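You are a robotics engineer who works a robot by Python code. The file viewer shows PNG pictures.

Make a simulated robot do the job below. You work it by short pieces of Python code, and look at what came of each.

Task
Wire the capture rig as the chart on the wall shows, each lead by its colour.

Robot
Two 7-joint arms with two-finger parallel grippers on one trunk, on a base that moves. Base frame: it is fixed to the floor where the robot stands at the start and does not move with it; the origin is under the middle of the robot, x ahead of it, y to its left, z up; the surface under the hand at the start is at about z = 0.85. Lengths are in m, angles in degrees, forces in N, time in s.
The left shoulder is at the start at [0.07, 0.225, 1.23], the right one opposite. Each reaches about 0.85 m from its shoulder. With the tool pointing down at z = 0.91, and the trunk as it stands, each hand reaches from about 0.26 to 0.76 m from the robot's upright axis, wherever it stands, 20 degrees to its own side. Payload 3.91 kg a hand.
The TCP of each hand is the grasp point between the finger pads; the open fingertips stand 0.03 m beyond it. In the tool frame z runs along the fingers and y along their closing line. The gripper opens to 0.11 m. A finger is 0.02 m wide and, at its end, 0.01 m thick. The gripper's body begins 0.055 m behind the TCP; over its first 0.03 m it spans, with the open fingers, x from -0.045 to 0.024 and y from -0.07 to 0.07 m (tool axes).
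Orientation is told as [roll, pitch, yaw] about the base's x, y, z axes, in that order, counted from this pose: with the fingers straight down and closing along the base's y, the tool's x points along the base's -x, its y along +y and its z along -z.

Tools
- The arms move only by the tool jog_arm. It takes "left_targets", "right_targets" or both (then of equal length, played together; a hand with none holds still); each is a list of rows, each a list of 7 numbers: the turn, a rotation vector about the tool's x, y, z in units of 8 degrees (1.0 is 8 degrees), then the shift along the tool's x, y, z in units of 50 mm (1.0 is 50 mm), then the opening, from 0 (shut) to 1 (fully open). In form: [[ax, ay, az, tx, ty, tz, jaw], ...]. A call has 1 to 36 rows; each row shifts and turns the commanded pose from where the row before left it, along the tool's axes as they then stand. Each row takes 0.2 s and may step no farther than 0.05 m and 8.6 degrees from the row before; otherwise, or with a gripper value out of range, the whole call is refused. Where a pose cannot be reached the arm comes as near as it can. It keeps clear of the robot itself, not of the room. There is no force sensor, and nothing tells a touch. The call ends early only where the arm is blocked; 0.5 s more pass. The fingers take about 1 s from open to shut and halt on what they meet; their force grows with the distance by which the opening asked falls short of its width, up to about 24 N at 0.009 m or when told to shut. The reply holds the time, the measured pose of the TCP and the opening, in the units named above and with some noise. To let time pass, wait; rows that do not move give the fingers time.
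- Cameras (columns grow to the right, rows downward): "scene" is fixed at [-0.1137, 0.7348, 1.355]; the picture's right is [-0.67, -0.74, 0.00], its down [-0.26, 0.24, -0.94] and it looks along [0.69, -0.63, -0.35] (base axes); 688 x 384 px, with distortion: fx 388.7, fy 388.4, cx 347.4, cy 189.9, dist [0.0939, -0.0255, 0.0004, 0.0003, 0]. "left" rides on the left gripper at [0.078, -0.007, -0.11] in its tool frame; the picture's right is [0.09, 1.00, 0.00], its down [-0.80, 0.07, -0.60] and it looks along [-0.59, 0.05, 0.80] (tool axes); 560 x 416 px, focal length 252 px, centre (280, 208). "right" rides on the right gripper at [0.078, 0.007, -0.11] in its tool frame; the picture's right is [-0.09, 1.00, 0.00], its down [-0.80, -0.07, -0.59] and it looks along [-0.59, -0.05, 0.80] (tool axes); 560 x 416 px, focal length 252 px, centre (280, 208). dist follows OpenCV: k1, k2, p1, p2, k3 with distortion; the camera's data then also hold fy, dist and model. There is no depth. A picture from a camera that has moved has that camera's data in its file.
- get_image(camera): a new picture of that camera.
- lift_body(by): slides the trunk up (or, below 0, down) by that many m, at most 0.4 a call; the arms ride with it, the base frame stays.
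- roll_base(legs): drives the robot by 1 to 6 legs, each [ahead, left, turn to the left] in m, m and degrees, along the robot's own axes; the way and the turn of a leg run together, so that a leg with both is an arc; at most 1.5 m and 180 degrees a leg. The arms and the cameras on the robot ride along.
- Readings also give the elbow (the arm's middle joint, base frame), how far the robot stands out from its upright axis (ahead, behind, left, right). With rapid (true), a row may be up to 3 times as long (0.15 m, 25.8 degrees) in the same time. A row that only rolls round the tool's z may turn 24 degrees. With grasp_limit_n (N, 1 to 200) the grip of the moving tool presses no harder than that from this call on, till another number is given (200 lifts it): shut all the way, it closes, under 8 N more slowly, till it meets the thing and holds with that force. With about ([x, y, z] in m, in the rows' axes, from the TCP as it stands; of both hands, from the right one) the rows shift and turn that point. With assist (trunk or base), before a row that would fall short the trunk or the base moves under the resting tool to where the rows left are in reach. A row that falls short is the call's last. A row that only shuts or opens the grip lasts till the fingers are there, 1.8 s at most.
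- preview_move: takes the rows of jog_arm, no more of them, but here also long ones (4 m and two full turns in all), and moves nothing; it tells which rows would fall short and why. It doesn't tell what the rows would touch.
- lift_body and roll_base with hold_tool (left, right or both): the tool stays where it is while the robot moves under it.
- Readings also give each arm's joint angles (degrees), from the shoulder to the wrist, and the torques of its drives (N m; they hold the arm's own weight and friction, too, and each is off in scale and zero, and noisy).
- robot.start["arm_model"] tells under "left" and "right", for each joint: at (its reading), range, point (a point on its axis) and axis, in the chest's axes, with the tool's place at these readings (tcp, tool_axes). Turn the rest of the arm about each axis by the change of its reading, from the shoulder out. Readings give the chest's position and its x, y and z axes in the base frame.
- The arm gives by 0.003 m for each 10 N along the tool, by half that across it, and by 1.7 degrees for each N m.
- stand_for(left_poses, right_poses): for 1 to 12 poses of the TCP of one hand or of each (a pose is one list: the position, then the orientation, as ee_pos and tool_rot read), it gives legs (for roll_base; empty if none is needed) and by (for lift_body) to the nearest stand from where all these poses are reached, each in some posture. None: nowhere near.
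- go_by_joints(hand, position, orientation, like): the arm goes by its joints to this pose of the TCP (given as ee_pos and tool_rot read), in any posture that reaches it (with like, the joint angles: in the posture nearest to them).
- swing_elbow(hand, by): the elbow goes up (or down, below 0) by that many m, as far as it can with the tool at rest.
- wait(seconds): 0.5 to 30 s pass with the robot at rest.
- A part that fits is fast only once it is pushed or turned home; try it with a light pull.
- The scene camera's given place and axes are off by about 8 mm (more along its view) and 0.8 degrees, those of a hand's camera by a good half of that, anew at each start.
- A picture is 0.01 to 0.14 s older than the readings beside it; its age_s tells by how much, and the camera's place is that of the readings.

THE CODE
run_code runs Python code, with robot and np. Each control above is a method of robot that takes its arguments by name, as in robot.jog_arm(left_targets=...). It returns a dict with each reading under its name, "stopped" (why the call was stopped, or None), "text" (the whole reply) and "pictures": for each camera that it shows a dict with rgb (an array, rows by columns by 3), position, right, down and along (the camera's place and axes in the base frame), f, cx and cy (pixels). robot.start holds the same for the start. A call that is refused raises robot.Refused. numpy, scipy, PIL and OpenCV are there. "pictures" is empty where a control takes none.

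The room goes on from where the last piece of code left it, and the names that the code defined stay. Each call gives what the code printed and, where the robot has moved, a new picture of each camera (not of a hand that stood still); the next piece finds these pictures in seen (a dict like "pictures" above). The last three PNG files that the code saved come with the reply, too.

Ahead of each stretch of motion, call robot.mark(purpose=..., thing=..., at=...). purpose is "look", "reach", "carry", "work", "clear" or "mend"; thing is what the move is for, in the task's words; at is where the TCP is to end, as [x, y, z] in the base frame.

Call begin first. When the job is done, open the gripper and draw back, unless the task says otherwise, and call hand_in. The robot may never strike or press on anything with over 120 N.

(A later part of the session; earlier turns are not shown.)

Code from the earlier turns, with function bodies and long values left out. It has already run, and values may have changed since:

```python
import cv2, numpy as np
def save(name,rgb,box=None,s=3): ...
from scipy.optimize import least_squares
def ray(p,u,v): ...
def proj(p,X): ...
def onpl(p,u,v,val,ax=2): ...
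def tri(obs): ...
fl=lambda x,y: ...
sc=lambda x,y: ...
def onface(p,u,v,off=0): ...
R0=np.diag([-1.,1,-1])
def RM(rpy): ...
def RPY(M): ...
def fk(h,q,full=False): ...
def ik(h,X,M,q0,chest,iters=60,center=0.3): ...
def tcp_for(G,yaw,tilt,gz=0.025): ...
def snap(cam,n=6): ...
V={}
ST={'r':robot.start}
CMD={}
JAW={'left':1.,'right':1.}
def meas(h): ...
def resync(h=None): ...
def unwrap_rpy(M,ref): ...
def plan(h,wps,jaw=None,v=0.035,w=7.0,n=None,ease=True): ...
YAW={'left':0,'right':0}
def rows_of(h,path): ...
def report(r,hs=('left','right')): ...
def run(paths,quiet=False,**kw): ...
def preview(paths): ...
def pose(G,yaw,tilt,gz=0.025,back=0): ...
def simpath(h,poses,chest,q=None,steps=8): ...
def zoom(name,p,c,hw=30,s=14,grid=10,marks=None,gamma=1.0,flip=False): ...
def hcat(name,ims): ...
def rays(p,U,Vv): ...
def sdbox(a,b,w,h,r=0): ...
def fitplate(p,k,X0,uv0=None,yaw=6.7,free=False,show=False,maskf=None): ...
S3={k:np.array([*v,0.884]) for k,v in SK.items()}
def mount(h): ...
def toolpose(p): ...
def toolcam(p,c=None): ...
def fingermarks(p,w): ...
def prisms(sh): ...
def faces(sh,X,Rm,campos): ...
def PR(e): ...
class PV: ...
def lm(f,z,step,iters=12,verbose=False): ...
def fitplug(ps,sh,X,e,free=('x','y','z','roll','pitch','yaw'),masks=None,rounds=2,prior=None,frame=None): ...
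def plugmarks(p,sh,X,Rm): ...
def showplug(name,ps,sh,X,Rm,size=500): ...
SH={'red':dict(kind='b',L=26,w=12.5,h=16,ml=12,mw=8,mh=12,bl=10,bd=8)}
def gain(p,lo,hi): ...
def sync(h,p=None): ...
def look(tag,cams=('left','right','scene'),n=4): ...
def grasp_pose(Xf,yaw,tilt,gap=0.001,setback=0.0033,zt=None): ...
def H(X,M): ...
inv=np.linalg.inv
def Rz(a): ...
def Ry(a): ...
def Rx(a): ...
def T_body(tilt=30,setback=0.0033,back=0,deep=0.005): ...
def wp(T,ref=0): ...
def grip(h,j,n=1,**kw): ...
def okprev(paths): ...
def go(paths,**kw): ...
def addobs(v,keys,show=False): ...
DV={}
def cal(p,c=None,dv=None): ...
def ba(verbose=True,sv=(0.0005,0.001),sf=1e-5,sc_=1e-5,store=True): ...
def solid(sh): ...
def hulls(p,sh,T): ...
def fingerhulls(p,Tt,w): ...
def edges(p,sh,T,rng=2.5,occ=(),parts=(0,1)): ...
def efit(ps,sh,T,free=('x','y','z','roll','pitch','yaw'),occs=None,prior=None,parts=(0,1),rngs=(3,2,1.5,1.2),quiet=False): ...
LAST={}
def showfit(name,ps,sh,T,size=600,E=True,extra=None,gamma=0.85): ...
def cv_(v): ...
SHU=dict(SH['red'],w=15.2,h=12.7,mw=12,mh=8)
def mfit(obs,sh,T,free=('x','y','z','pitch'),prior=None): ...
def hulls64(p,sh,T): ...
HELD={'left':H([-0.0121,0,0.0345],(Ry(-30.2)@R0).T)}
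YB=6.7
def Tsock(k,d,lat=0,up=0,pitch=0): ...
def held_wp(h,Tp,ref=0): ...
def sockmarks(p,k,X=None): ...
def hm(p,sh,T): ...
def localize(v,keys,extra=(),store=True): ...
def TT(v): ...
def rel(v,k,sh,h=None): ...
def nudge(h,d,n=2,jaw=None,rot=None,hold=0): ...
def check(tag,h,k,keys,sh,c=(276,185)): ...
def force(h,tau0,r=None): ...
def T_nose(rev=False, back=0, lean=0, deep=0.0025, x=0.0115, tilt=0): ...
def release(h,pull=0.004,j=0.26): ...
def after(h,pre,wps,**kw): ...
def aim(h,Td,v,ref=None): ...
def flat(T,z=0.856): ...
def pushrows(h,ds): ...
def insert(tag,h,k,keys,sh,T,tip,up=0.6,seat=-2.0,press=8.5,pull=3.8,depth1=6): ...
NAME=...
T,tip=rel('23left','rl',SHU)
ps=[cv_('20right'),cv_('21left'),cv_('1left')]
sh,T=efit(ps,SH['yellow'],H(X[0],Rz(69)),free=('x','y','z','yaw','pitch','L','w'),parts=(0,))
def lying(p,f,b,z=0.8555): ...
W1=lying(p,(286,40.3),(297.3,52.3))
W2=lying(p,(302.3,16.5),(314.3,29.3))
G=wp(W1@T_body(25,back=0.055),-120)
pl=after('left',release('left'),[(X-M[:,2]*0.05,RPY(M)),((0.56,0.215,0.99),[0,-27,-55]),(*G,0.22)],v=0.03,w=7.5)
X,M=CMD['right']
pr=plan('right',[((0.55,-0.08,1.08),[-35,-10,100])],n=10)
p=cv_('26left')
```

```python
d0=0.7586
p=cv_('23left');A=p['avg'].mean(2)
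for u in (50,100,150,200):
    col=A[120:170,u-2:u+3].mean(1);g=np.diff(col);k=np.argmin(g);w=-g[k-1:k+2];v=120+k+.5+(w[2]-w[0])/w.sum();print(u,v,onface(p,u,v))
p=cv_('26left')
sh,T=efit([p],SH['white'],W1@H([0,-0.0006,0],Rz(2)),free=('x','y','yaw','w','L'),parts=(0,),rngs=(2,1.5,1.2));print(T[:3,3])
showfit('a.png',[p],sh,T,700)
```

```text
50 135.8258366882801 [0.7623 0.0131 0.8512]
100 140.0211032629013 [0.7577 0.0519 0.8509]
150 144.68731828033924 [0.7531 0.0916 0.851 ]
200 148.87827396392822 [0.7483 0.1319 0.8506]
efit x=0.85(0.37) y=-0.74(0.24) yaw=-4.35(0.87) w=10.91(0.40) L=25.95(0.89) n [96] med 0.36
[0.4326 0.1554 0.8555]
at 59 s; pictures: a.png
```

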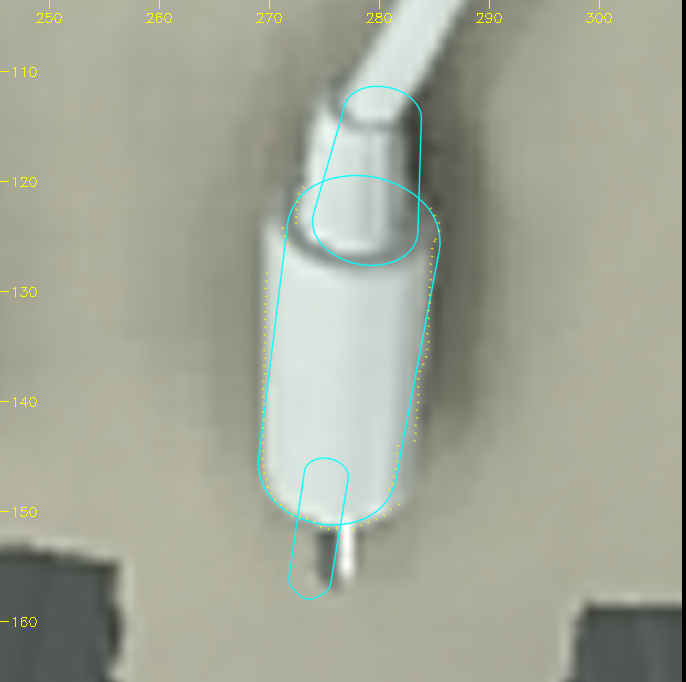

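```python
sh,T=mfit([(p,0,(269.7,130),(-1,0)),(p,0,(269.4,143),(-1,0)),(p,0,(285,127),(1,0)),(p,0,(283.3,144),(1,0)),(p,0,(276,151.5),(0,1)),(p,1,(276,157.3),(0,1)),(p,1,(274.3,154),(-1,0)),(p,1,(278,154),(1,0))],SH['white'],W1,free=('x','y','yaw','w','ml'))
SH['white'].update(w=11.8,h=11.8,L=25.5)
print(T[:3,3],np.degrees(np.arctan2(T[1,0],T[0,0])));W1=T
def T_body(tilt=30,setback=0.0033,back=0,deep=0.0042):
    t=np.radians(tilt);M=Ry(-tilt)@R0
    return H(np.array([-(0.031*np.sin(t)+0.01*np.cos(t)+setback),0,0.031*np.cos(t)+0.01*np.sin(t)-deep])-M[:,2]*back,M)
Td=W1@T_body(25,setback=0.0035)
G=aim('left',Td,'26left')
robot.mark(purpose='reach',thing='white lead, first plug',at=G[0].tolist())
q0=np.array(ST['r']['left_joint torques'])
r=go({'left':plan('left',[G],v=0.016)});print(force('left',q0))
look('27',('left',))
p=cv_('27left')
hcat('a.png',[zoom(None,p,(277,168),(32,36),11,marks=hm(p,SH['white'],W1)),zoom(None,p,(277,168),(32,36),11)])
print((inv(Td)@TT('27left'))[:3,3]*1000)
```

```text
mfit x=0.57 y=-0.27 yaw=2.19 w=11.96 ml=13.09 res [-0.   0.1  0.1 -0.2  0.  -0.  -0.2  0. ]
[0.4337 0.155  0.8555] -123.52138509331249
left [0.4492 0.1765 0.8846] [-0.1, -24.7, -123.6] w 0.0247 meas-cmd mm [ 0.6 -0.8  1.4] deg [-0.03  0.1  -0.09] q [100.3, 44.6, -123.9, 96.4, -54.8, 27.8, 19.2]
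[-0.1 -1.  -2.6]
left true [0.4483 0.1763 0.8854] [  -0.12  -24.64 -123.62] true-cmd [-0.3 -1.   2.2] read-true [ 0.9  0.2 -0.8]
[-0.6316  0.473  -1.6677]
at 60 s; pictures: scene, left, a.png
```

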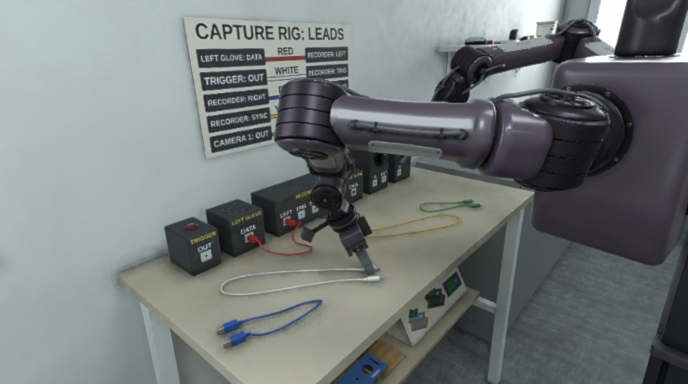

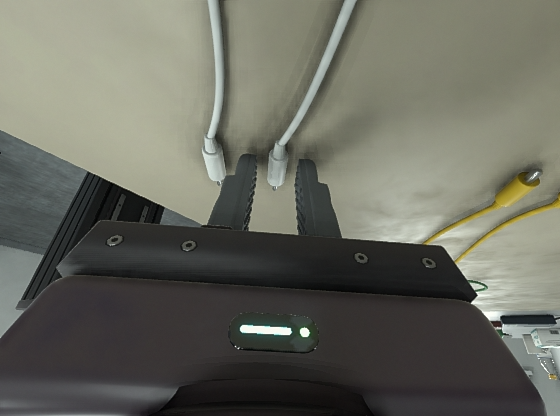

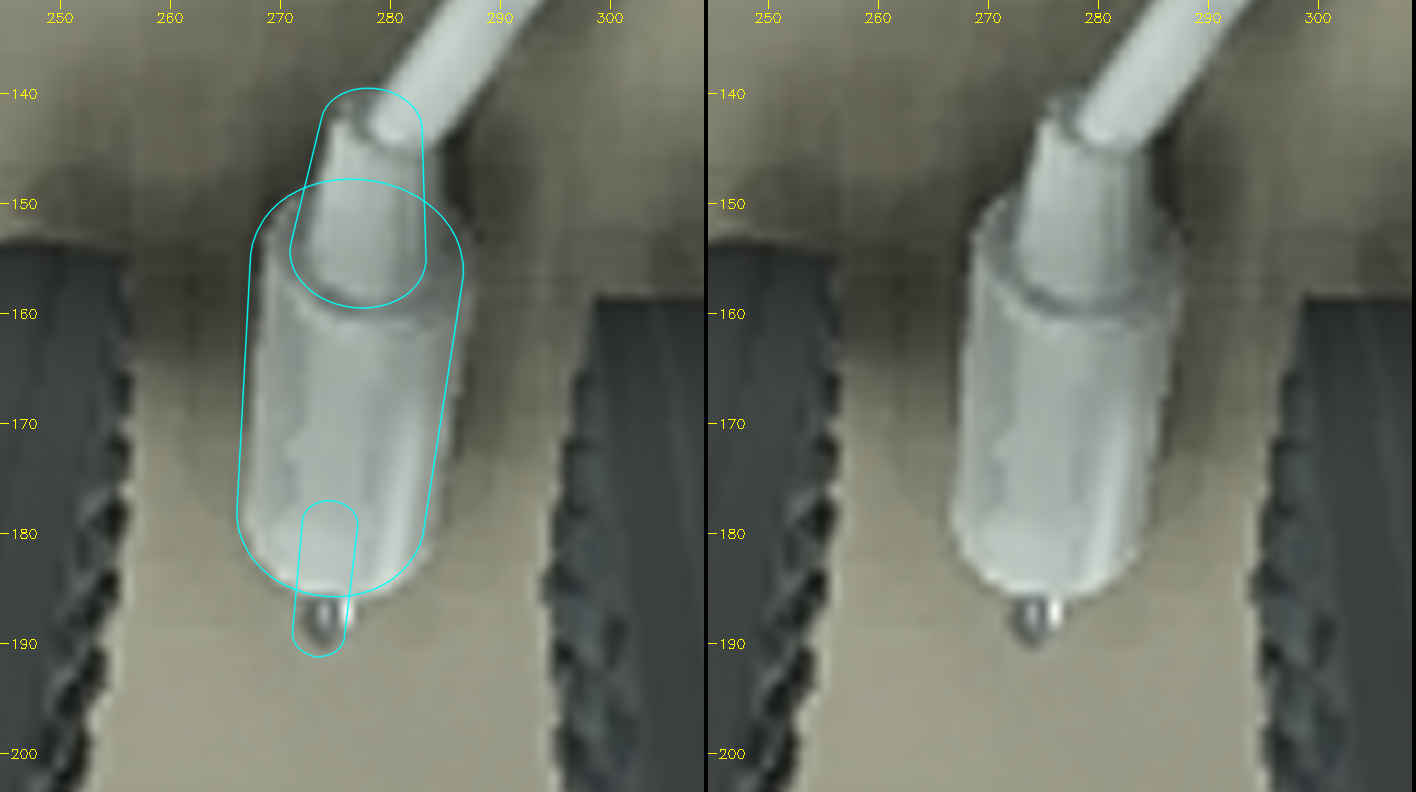

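```python
X,M=CMD['left'];X=X+[0,0,-0.0012]
r=run({'left':[(X,M,JAW['left'],YAW['left']),(X,M,0.0,YAW['left'])]})
look('28',('left',))
p=cv_('28left');Tl=TT('28left')
print((inv(Tl)@W1))
hcat('a.png',[zoom(None,p,(277,168),(24,32),14,marks=hm(p,SH['white'],W1)),zoom(None,p,(277,168),(24,32),14)])
```

```text
left [0.4495 0.1774 0.8827] [-0.1, -24.7, -123.6] w 0.0106 meas-cmd mm [0.9 0.1 0.7] deg [-0.03  0.1  -0.09] q [100.1, 44.5, -123.9, 96.1, -54.7, 27.8, 19.1]
left true [0.4478 0.177  0.8837] [  -0.18  -24.81 -123.56] true-cmd [-0.9 -0.3  1.8] read-true [ 1.7  0.4 -1. ]
[[-0.9077  0.0007 -0.4196 -0.0119]
 [ 0.0021  1.     -0.0029  0.0005]
 [ 0.4196 -0.0035 -0.9077  0.0366]
 [ 0.      0.      0.      1.    ]]
at 61 s; pictures: scene, left, a.png
```

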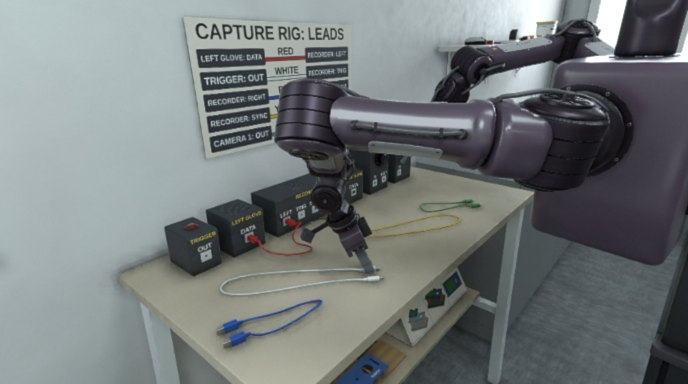

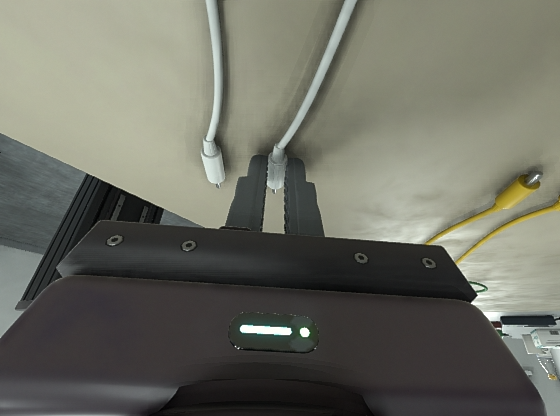

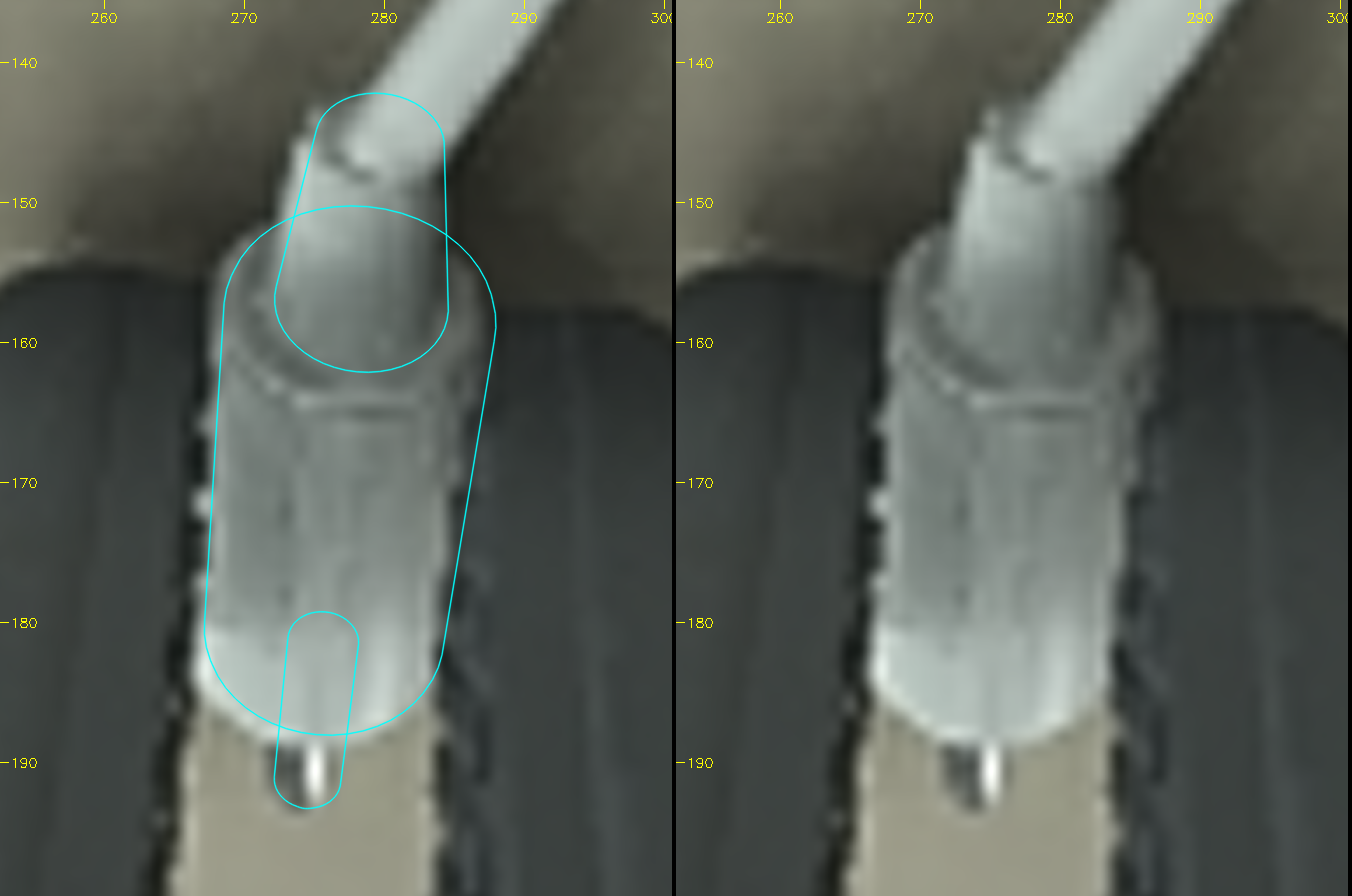

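```python
SHW=SH['white'];SHW['ml']=13.6
HELD['left']=H((inv(Tl)@W1@H([0,-0.0004,0.0006],np.eye(3)))[:3,3],(Ry(-24.8)@R0).T)
G=held_wp('left',Tsock('to',-0.023,0,0.0))
pl=plan('left',[held_wp('left',H((0.44,0.163,0.90),Rz(-120)),-120),held_wp('left',H((0.52,0.22,1.03),Rz(-70)),-70),held_wp('left',H((0.63,0.36,1.02),Rz(-15)),0),held_wp('left',Tsock('to',-0.04,-0.004,0.02)),G],v=0.03,w=7)
print(len(pl))
robot.mark(purpose='carry',thing='white lead, first plug, to TRIGGER: OUT',at=G[0].tolist())
r=go({'left':pl})
look('29',('left','scene'))
p=cv_('29left');T=TT('29left')@HELD['left']
hcat('a.png',[zoom(None,p,(276,185),(26,40),12,marks=sockmarks(p,'to')+hm(p,SHW,T),gamma=0.8),zoom(None,p,(276,185),(26,40),12,gamma=0.8)])
save('b.png',V['29scene']['rgb'],(150,130,500,370),4)
```

```text
24
left [0.668  0.4327 0.9162] [0.0, -24.5, 6.4] w 0.0106 meas-cmd mm [ 4.3  0.6 -0.1] deg [-0.03  0.3  -0.3 ] q [95.9, 49.4, -116.7, 62.3, -48.6, 4.0, 114.3]
left true [0.6661 0.4314 0.9165] [ -0.12 -24.63   6.63] true-cmd [ 2.4 -0.7  0.1] read-true [ 1.9  1.3 -0.3]
at 67 s; pictures: scene, left, a.png, b.png
```

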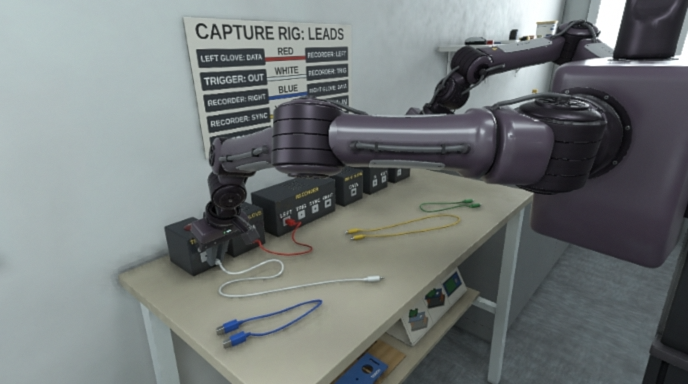

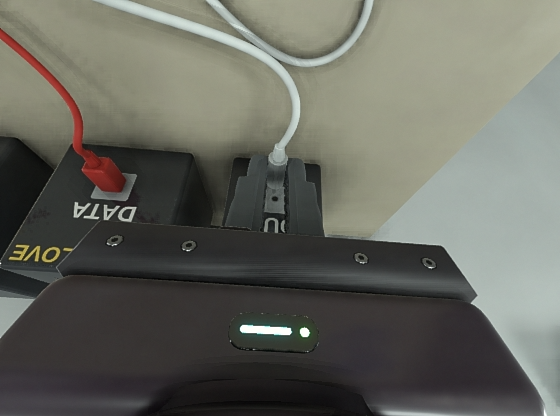

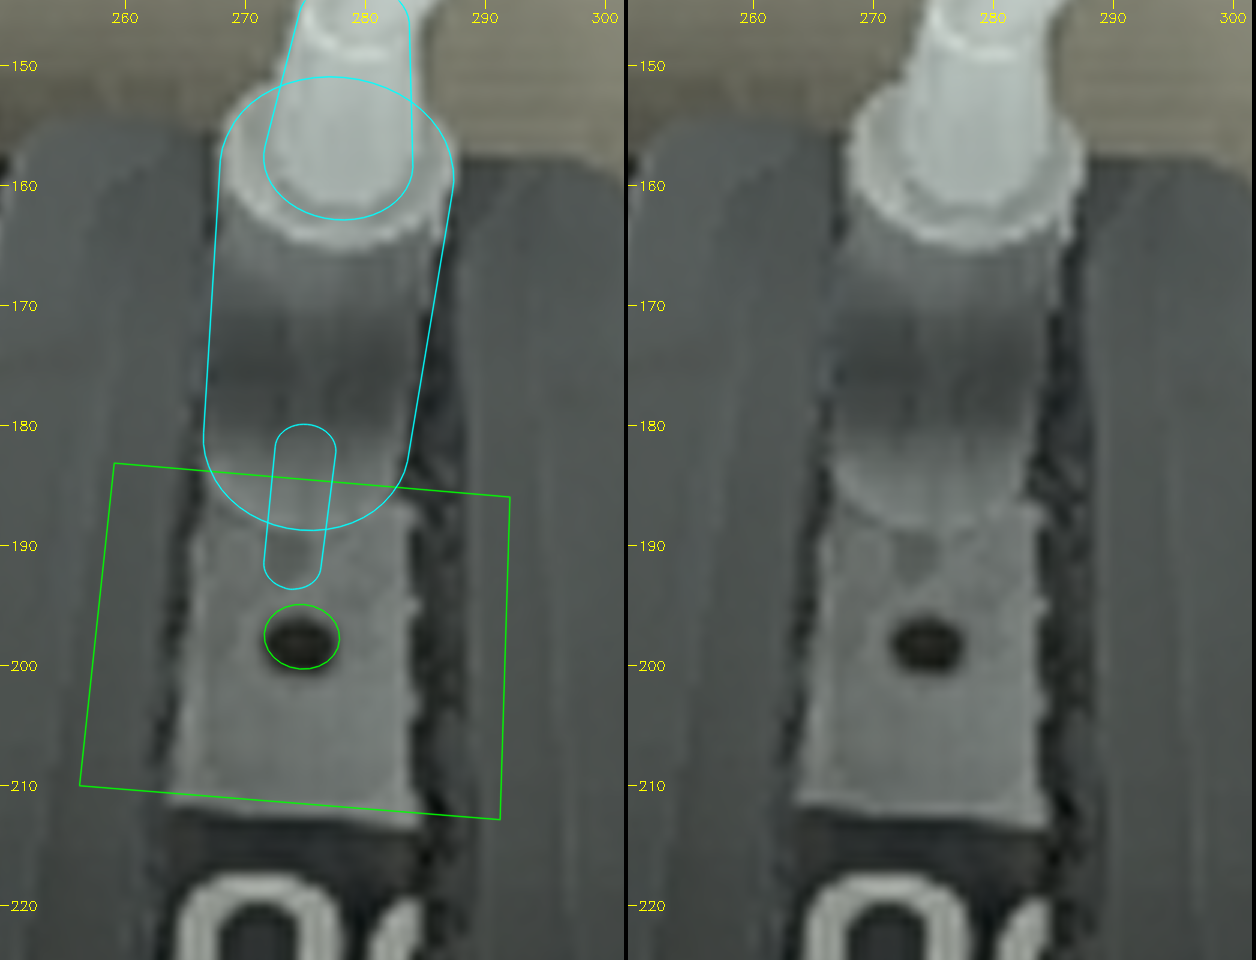

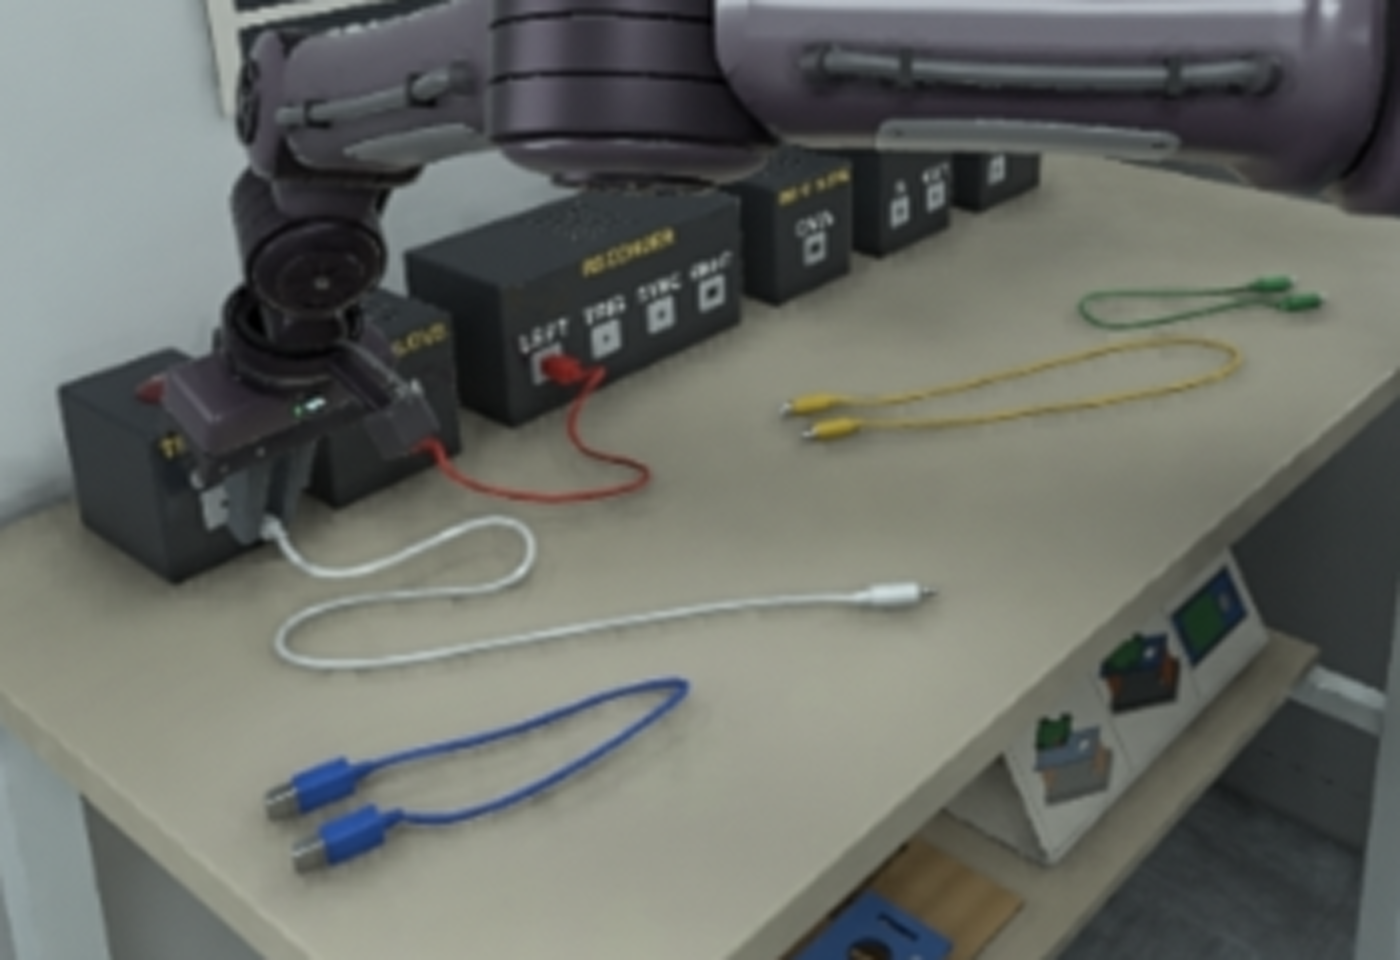

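```python
SEATED={'lg':SHU,'rl':SHU}
def vismask(v,sh=None):
    p=cal(V[v]);h=V[v]['cam'];m=np.ones(p['avg'].shape[:2],np.uint8);Tt=H(*toolpose(V[v]))
    hs=fingerhulls(p,Tt,V[v]['w']+0.0005)
    if sh is not None: hs+=hulls(p,sh,Tt@HELD[h])
    for k,s in SEATED.items():
        if (S3[k]-p['position'])@p['along']>0.05: hs+=hulls(p,s,Tsock(k,-0.001))
    for q in hs: cv2.fillConvexPoly(m,np.round(q*16).astype(np.int32),0,8,4)
    m=cv2.erode(m,np.ones((3,3),np.uint8))
    a=p['avg'];sat=(a.max(2)-a.min(2))>28; m[cv2.dilate(sat.astype(np.uint8),np.ones((3,3),np.uint8))>0]=0
    # gripper body
    yy,xx=np.mgrid[:m.shape[0],:m.shape[1]]
    line=(221+(xx-100)*(245-221)/(443-100)) if h=='left' else (253+(xx-112)*(232-253)/(447-112))
    m[(yy>line-2)&(xx>55)&(xx<490)]=0
    return m>0
def localize(v,keys,extra=(),store=False,sh='auto'):
    p=cal(V[v]);ob=[];h=V[v]['cam'];m=vismask(v,HSH.get(h) if isinstance(sh,str) else sh)
    for k in keys:
        try: u,z,rms=fitplate(p,k,S3[k],yaw=YB,maskf=m)
        except Exception as e: print('fail',k);continue
        good=rms<11 and abs(z[2]-1.01)<0.05 and abs(z[:2]).max()<4.5
        if good: ob.append((S3[k],u,0.15 if k in SEATED else 0.1))
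        print('  plate',k,z.round(2),round(rms,1),'' if good else 'REJECT')
    ob+=list(extra)
    if not ob: DV.pop(v,None);return
    def f(d):
        q=cal(V[v],dv=d);return np.r_[np.concatenate([(proj(q,X)-u)/s for X,u,s in ob]),d[:3]/0.001,d[3:]/0.0012]
    o=least_squares(f,np.zeros(6),x_scale=0.001);DV[v]=o.x
    print('loc',v,(o.x[:3]*1000).round(2),np.degrees(o.x[3:]).round(2),'res',o.fun[:2*len(ob)].round(1))
HSH={'left':SHW}
localize('29left',['to','lg'])
p=cv_('29left');T=TT('29left')@HELD['left']
sh,T=mfit([(p,0,(274.7,188.7),(0,1)),(p,1,(273.6,193.6),(0,1)),(p,1,(271.4,191),(-1,0)),(p,1,(275.7,191),(1,0)),(p,0,(267.7,158),(-1,0)),(p,0,(287.6,159),(1,0))],SHW,T,free=('y','z','yaw'))
HELD['left']=inv(TT('29left'))@T
T,tip=rel('29left','to',SHW)
Tw=TT('29left')@HELD['left']
hcat('a.png',[zoom(None,p,(276,185),(26,40),12,marks=sockmarks(p,'to')+hm(p,SHW,Tw),gamma=0.8),zoom(None,p,(110,180),(40,40),12,marks=sockmarks(p,'lg')+hm(p,SHU,Tsock('lg',-0.001)),gamma=0.8)])
```

```text
plate to [-0.08  0.81  1.01  0.21] 6.8 
  plate lg [1.26 1.24 0.99 0.  ] 10.4 
loc 29left [-1.6  -0.12  0.14] [ 0.07  0.02 -0.06] res [ 0.1  0.7 -0.2 -1.1]
mfit y=-0.16 z=0.01 yaw=-0.51 res [ 0.   0.  -0.3 -0.3  0.2  0.2]
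front [-22.41  -1.2    0.19] tip [-8.81 -1.36  0.15] rpy [-0.03  0.18 -0.69]
at 67 s; pictures: a.png
```

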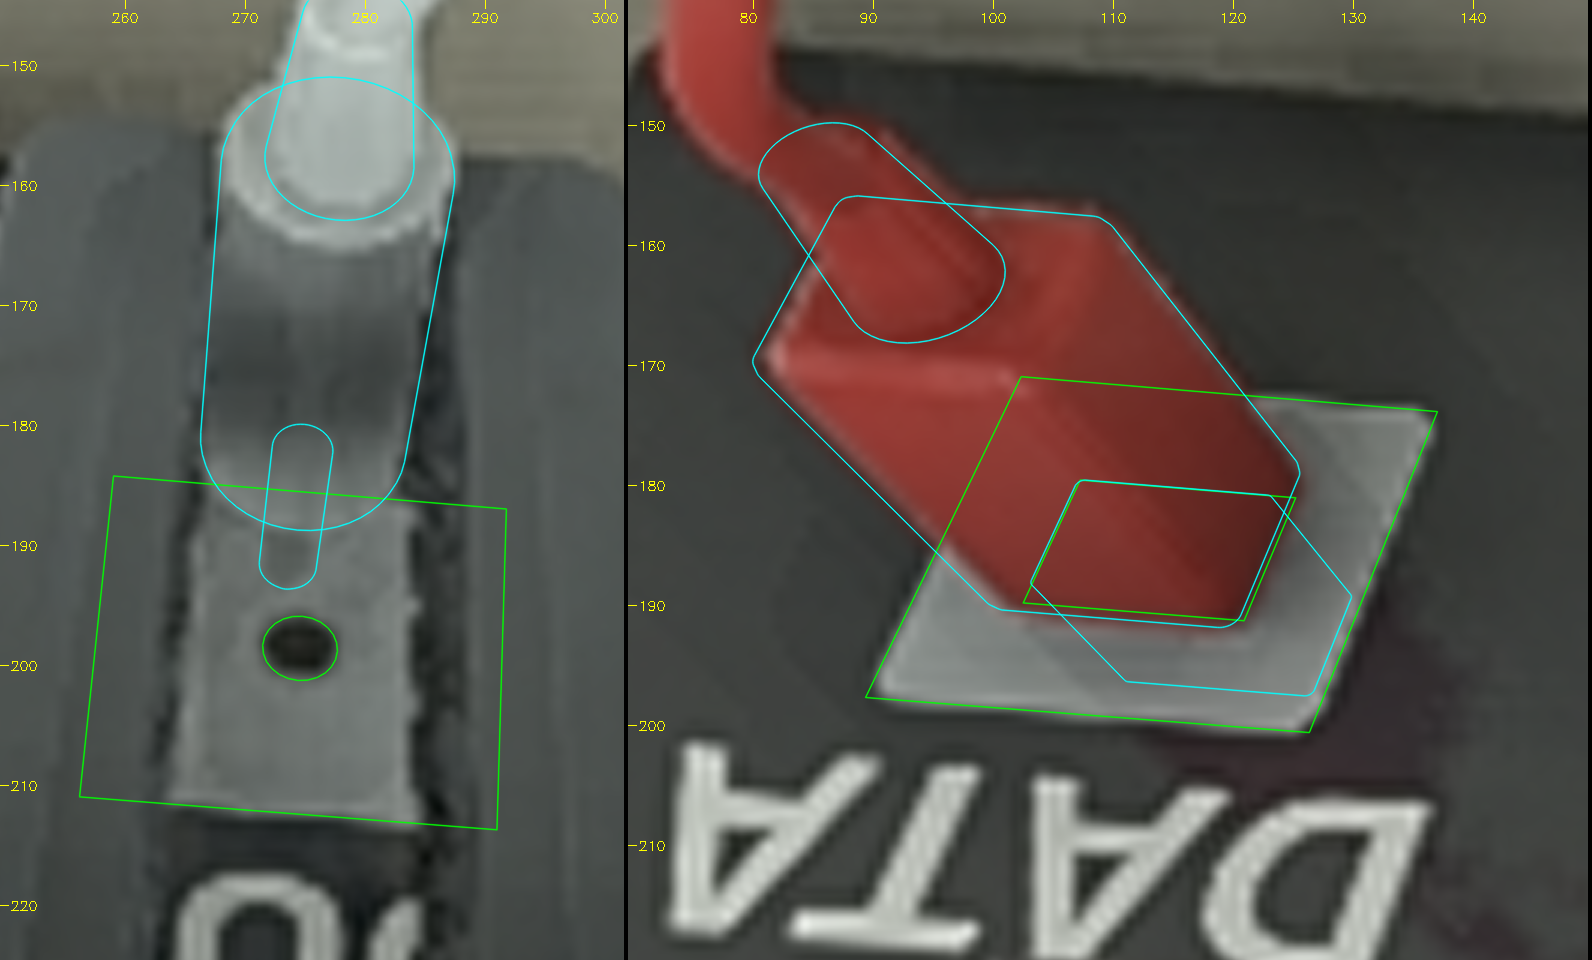

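```python
ok,q0=insert('30','left','to',['to','lg'],SHW,T,tip,up=0.0,seat=-1.0,press=8)
```

```text
half-way force [ 2.8  0.9 -2.5]
left true [0.6771 0.4345 0.9168] [ -0.31 -24.68   6.53] true-cmd [-1.2 -0.7  0.6] read-true [ 0.6  0.4 -0.4]
  plate to [0.06 0.42 1.   0.21] 6.3 
  plate lg [0.94 0.95 1.   0.01] 11.3 REJECT
loc 30aleft [-0.17 -0.08 -0.28] [-0.  0. -0.] res [-0. -0.]
front [-9.73  0.26  0.1 ] tip [3.87 0.07 0.07] rpy [-0.29  0.12 -0.81]
press force [14.9  3.4 -0.7]
left true [0.6873 0.4354 0.9167] [ -0.24 -23.81   6.61] true-cmd [-6.5 -1.6  0.5] read-true [1.4 0.9 0.2]
numpy/_core/fromnumeric.py:3860: RuntimeWarning: Mean of empty slice.
  return _methods._mean(a, axis=axis, dtype=dtype,
numpy/_core/_methods.py:144: RuntimeWarning: invalid value encountered in scalar divide
  ret = ret.dtype.type(ret / rcount)
  plate to [  0.   -22.03   2.85   0.03] nan REJECT
  plate lg [1.28 0.54 0.99 0.04] 11.8 REJECT
front [ 0.3   0.19 -0.07] tip [13.9   0.03 -0.3 ] rpy [-0.22  0.99 -0.7 ]
overshoot 7.760406605864542
pull force [-6.   0.4  0.1]
left true [0.6877 0.4356 0.9155] [ -0.17 -25.32   6.79] true-cmd [ 5.3 -0.  -0.7] read-true [-0.3  0.2  1. ]
  plate to [  0.   -23.46   3.     0.03] nan REJECT
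  plate lg [ 2.53  0.99  0.99 -0.01] 12.1 REJECT
front [ 1.44  0.46 -0.61] tip [15.04  0.34 -0.48] rpy [-0.15 -0.52 -0.49]
HOLDS
at 70 s; pictures: scene, left, a.png
```

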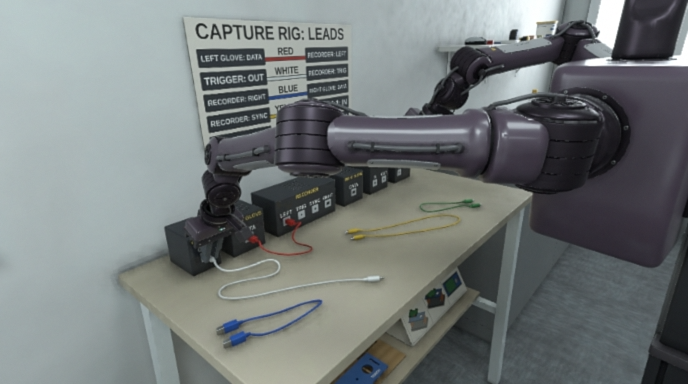

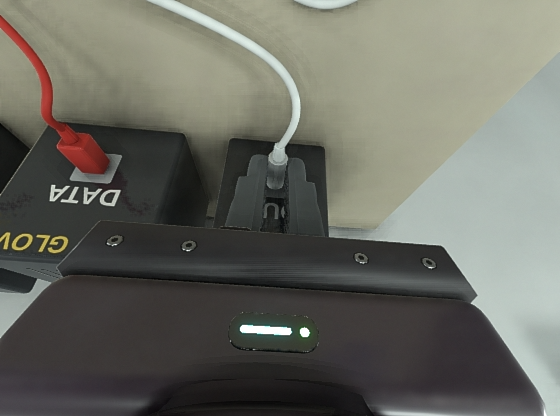

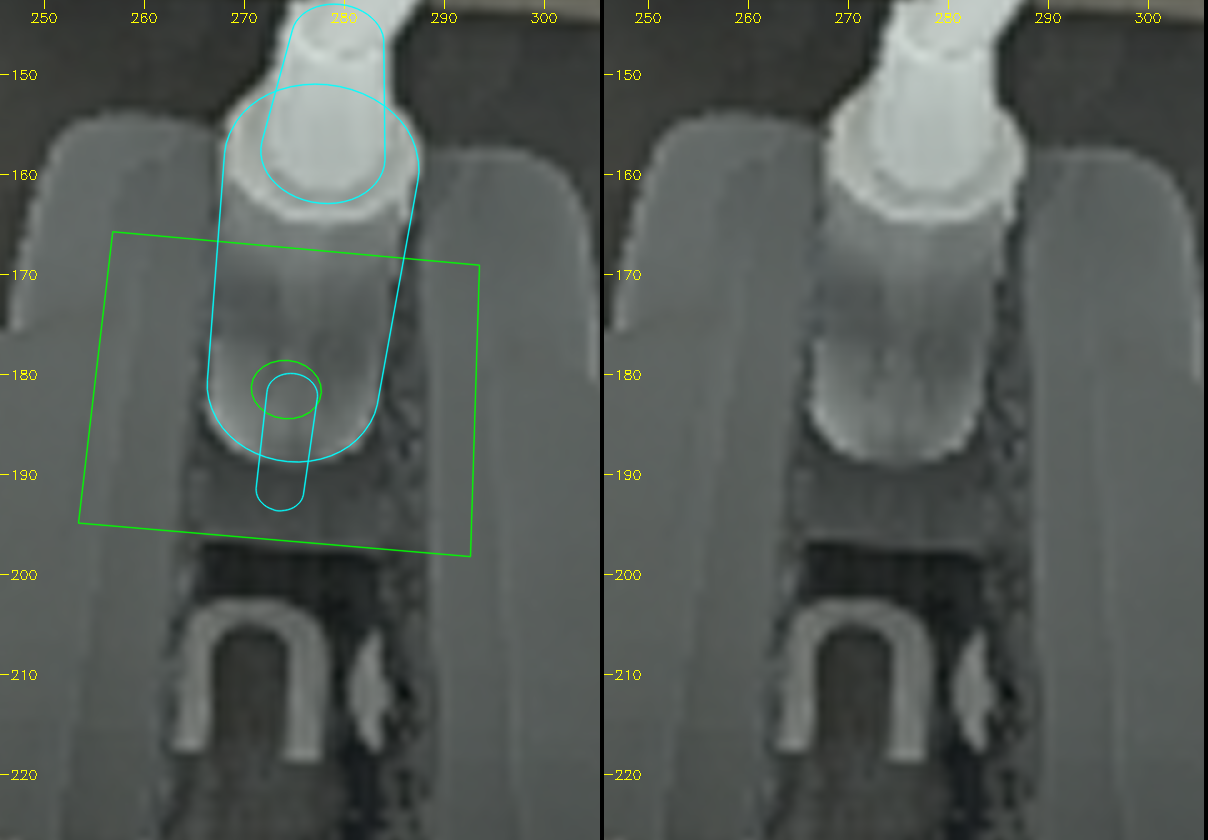

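```python
import warnings;warnings.filterwarnings('ignore')
SEATED['to']=SHW;HSH['left']=None
X,M=CMD['left']
G=wp(W2@T_body(25,back=0.05),-120)
pl=after('left',release('left',0.0045,0.22),[(X-M[:,2]*0.05,RPY(M)),((0.55,0.34,0.98),[0,-25,-58]),G],v=0.03,w=7.5)
robot.mark(purpose='reach',thing='white lead, second plug',at=G[0].tolist())
r=go({'left':pl})
look('31',('left','scene'))
p=cv_('31left')
hcat('a.png',[zoom(None,p,proj(p,W2[:3,3])-[0,8],(20,30),16,marks=hm(p,SHW,W2)),zoom(None,p,proj(p,W2[:3,3])-[0,8],(20,30),16)])
```

```text
left [0.4267 0.2146 0.9313] [0.0, -25.1, -123.8] w 0.0248 meas-cmd mm [-0.6 -1.2  2.4] deg [-0.08  0.06 -0.11] q [108.6, 54.2, -124.2, 103.8, -62.2, 30.1, 15.9]
left true [0.4257 0.2156 0.9313] [   0.09  -25.05 -123.84] true-cmd [-1.6 -0.2  2.3] read-true [ 1. -1.  0.]
at 75 s; pictures: scene, left, a.png
```

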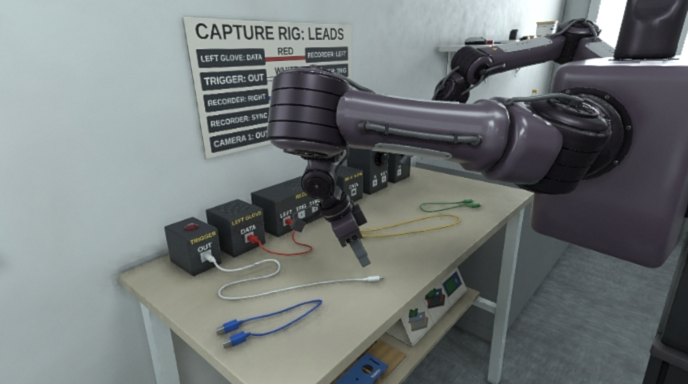

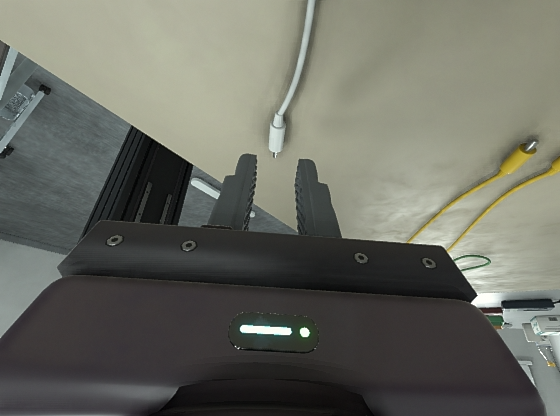

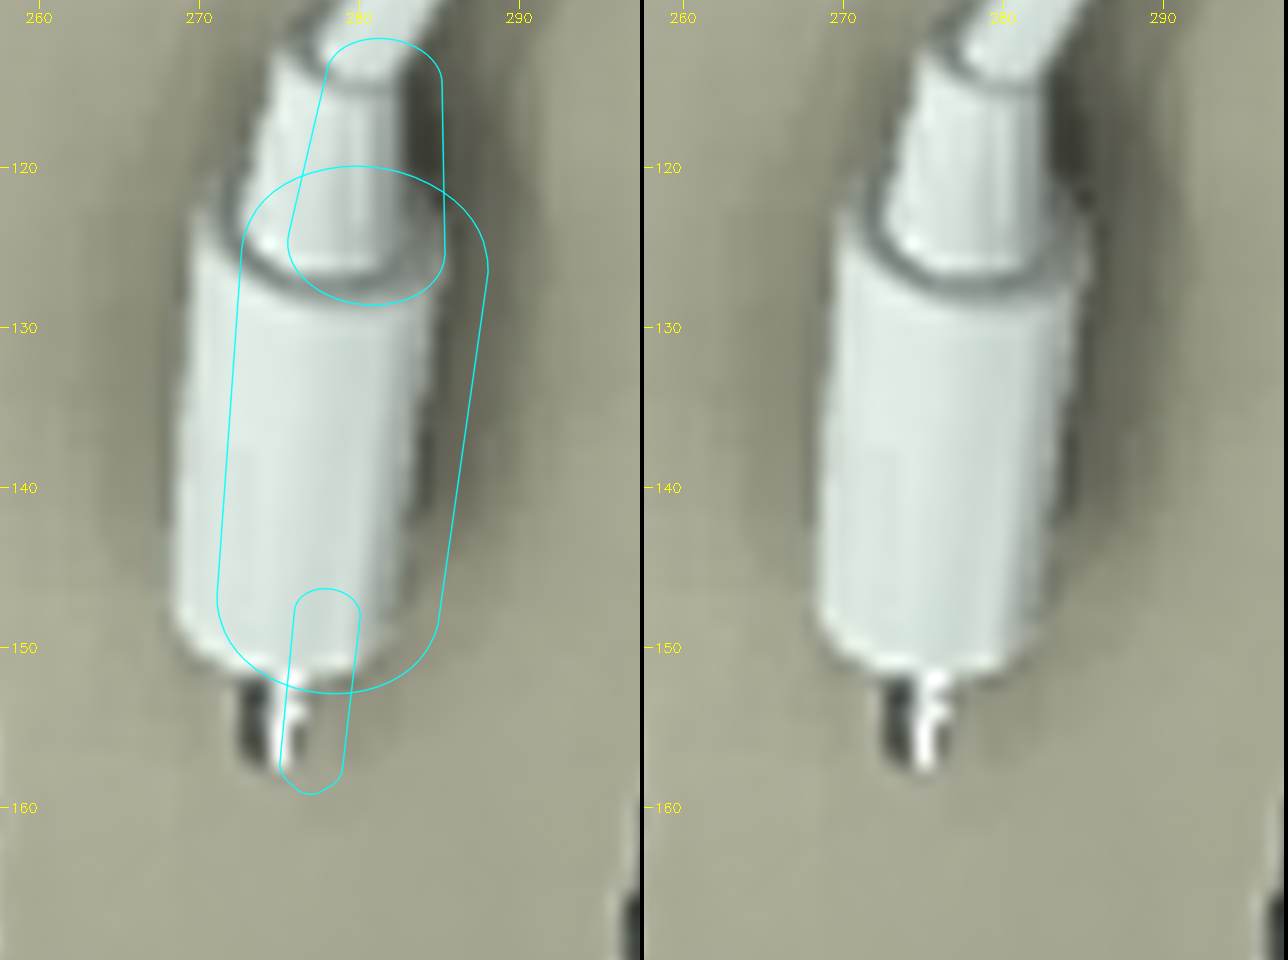

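```python
sh,T=mfit([(p,0,(269.2,130),(-1,0)),(p,0,(268.3,145),(-1,0)),(p,0,(285.2,128),(1,0)),(p,0,(282.8,144),(1,0)),(p,0,(275.5,152),(0,1)),(p,1,(274.4,157.8),(0,1)),(p,1,(272.5,155),(-1,0)),(p,1,(276.7,155),(1,0))],SHW,W2,free=('x','y','yaw'))
W2=T
Td=W2@T_body(25,setback=0.0035)
G=aim('left',Td,'31left')
robot.mark(purpose='reach',thing='white lead, second plug',at=G[0].tolist())
r=go({'left':plan('left',[G],v=0.016)})
look('32',('left',),n=2)
zz=(TT('32left')[2,3]+meas('left')[0][2])/2;print('height error',zz-Td[2,3])
X,M=CMD['left']
if zz-Td[2,3]>0.001: X=X-[0,0,zz-Td[2,3]-0.0003]
r=run({'left':[(X,M,0.0,YAW['left'])]})
look('33',('left',))
p=cv_('33left');Tl=TT('33left');print(inv(Tl)@W2)
hcat('a.png',[zoom(None,p,(277,168),(24,32),14,marks=hm(p,SHW,W2)),zoom(None,p,(277,168),(24,32),14)])
```

```text
mfit x=-1.10 y=-2.29 yaw=-0.33 res [ 0.2  0.2  0.2  0.   0.3 -0.3  0.   0.2]
left [0.4171 0.2006 0.881 ] [-0.1, -25.2, -123.6] w 0.0248 meas-cmd mm [ 1.1 -0.1 -0.3] deg [-0.2   0.14  0.26] q [101.4, 51.7, -125.4, 102.9, -55.5, 25.2, 17.2]
left true [0.416  0.2007 0.8822] [  -0.11  -25.22 -123.56] true-cmd [0.  0.  0.9] read-true [ 1.1 -0.1 -1.2]
height error -0.002021438692803579
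left [0.4174 0.2003 0.8812] [-0.2, -25.3, -123.6] w 0.0104 meas-cmd mm [ 1.4 -0.4 -0.1] deg [-0.23  0.27  0.22] q [101.4, 51.6, -125.4, 102.8, -55.6, 25.3, 17.2]
left true [0.4165 0.2003 0.8824] [  -0.13  -25.28 -123.56] true-cmd [ 0.4 -0.4  1.1] read-true [ 0.9 -0.  -1.2]
[[-0.9042 -0.0072 -0.427  -0.0126]
 [-0.0069  1.     -0.0021 -0.0019]
 [ 0.427   0.001  -0.9042  0.0357]
 [ 0.      0.      0.      1.    ]]
at 77 s; pictures: scene, left, a.png
```

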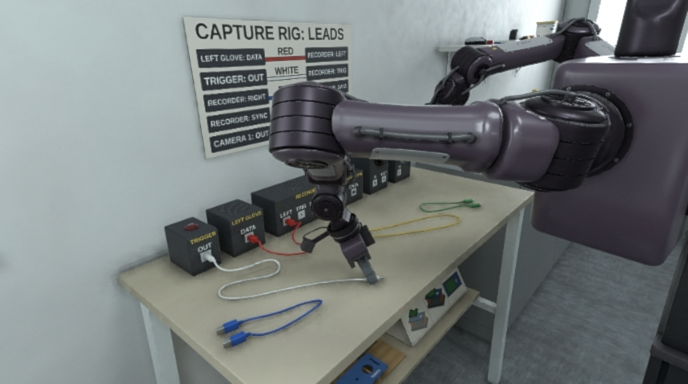

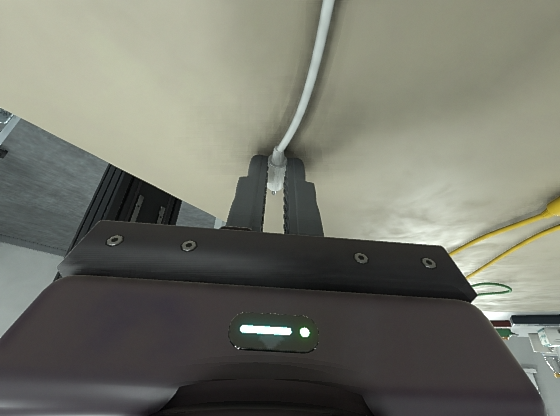

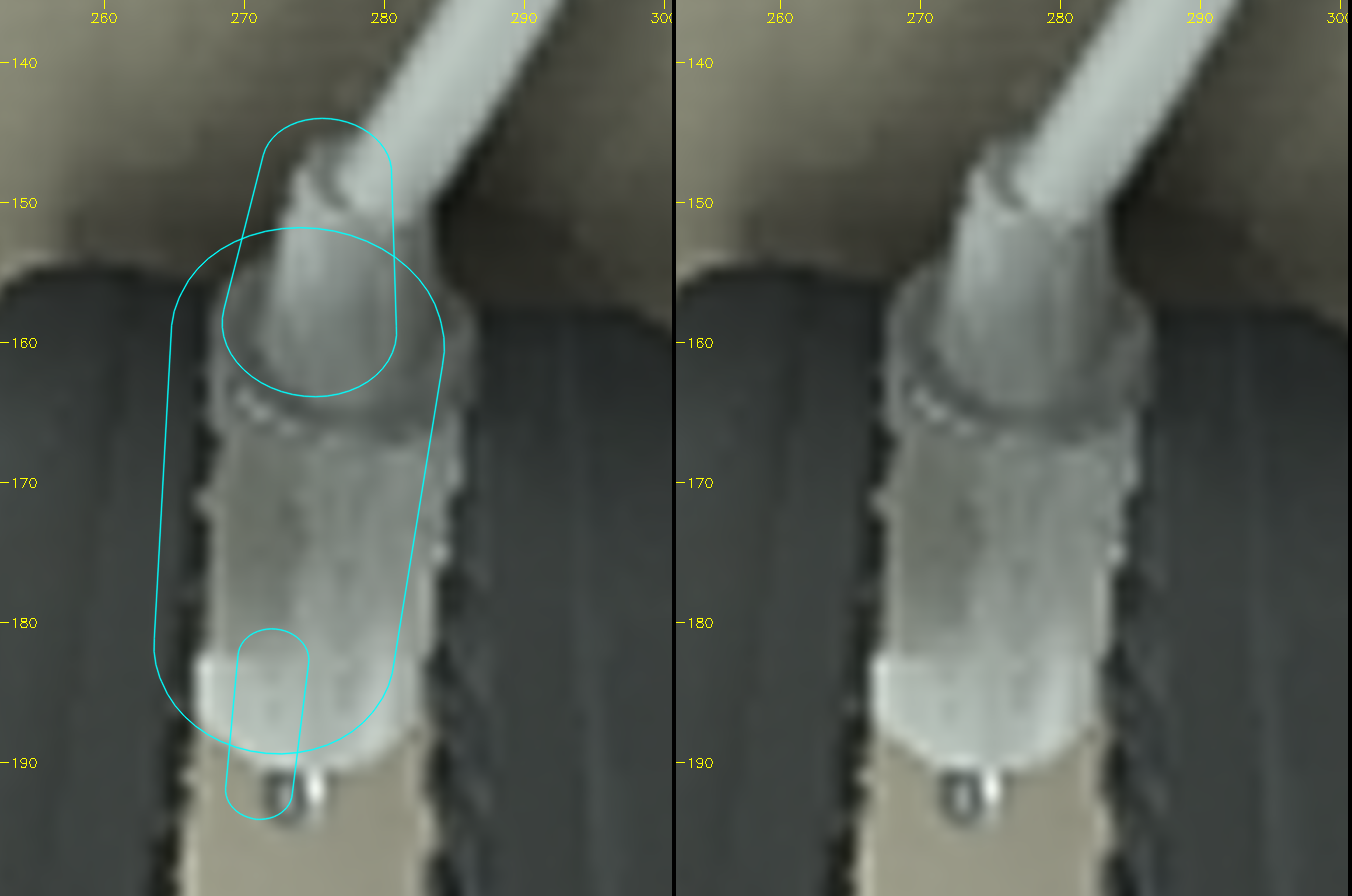

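```python
HELD['left']=HELD['left']@H([0,0,0.0012],np.eye(3));HSH['left']=SHW
G=held_wp('left',Tsock('rt',-0.023,0,0.0))
pl=plan('left',[held_wp('left',H((0.41,0.175,0.895),Rz(-120)),-120),held_wp('left',H((0.50,0.12,0.96),Rz(-72)),-70),held_wp('left',H((0.64,0.115,0.95),Rz(-12)),0),held_wp('left',Tsock('rt',-0.04,-0.002,0.015)),G],v=0.03,w=7)
print(len(pl))
robot.mark(purpose='carry',thing='white lead, second plug, to RECORDER: TRIG',at=G[0].tolist())
r=go({'left':pl})
look('34')
localize('34left',['rt','rs','rr'])
p=cv_('34left');T=TT('34left')@HELD['left']
hcat('a.png',[zoom(None,p,(276,180),(22,36),14,marks=sockmarks(p,'rt')+hm(p,SHW,T),gamma=0.8),zoom(None,p,(276,180),(22,36),14,gamma=0.8)])
save('b.png',V['34scene']['rgb'],(150,130,500,370),4)
rel('34left','rt',SHW)
```

```text
22
left [0.7001 0.1339 0.914 ] [0.1, -24.6, 7.2] w 0.0107 meas-cmd mm [ 1.2  1.9 -1.1] deg [0.07 0.21 0.03] q [91.1, 15.5, -108.1, 56.4, -59.5, -8.5, 139.6]
left true [0.6989 0.1325 0.9158] [  0.12 -24.77   7.18] true-cmd [-0.   0.5  0.7] read-true [ 1.2  1.4 -1.8]
right true [ 0.5499 -0.0781  1.081 ] [-35.38 -10.09 100.03] true-cmd [-0.1  1.9  1. ] read-true [-0.   0.1 -0.5]
  plate rt [0.62 1.49 1.01 0.28] 6.8 
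  plate rs [ 0.95  1.61  1.   -0.01] 8.0 
  plate rr [1.39 1.62 0.99 0.32] 7.1 
loc 34left [-0.96 -0.69 -0.85] [ 0.02  0.02 -0.04] res [-0.2  0.4  0.4 -0.4 -0.2 -0.1]
front [-24.03  -0.09  -0.2 ] tip [-10.43  -0.1   -0.22] rpy [ 0.13  0.05 -0.01]
at 82 s; pictures: scene, left, a.png, b.png
```

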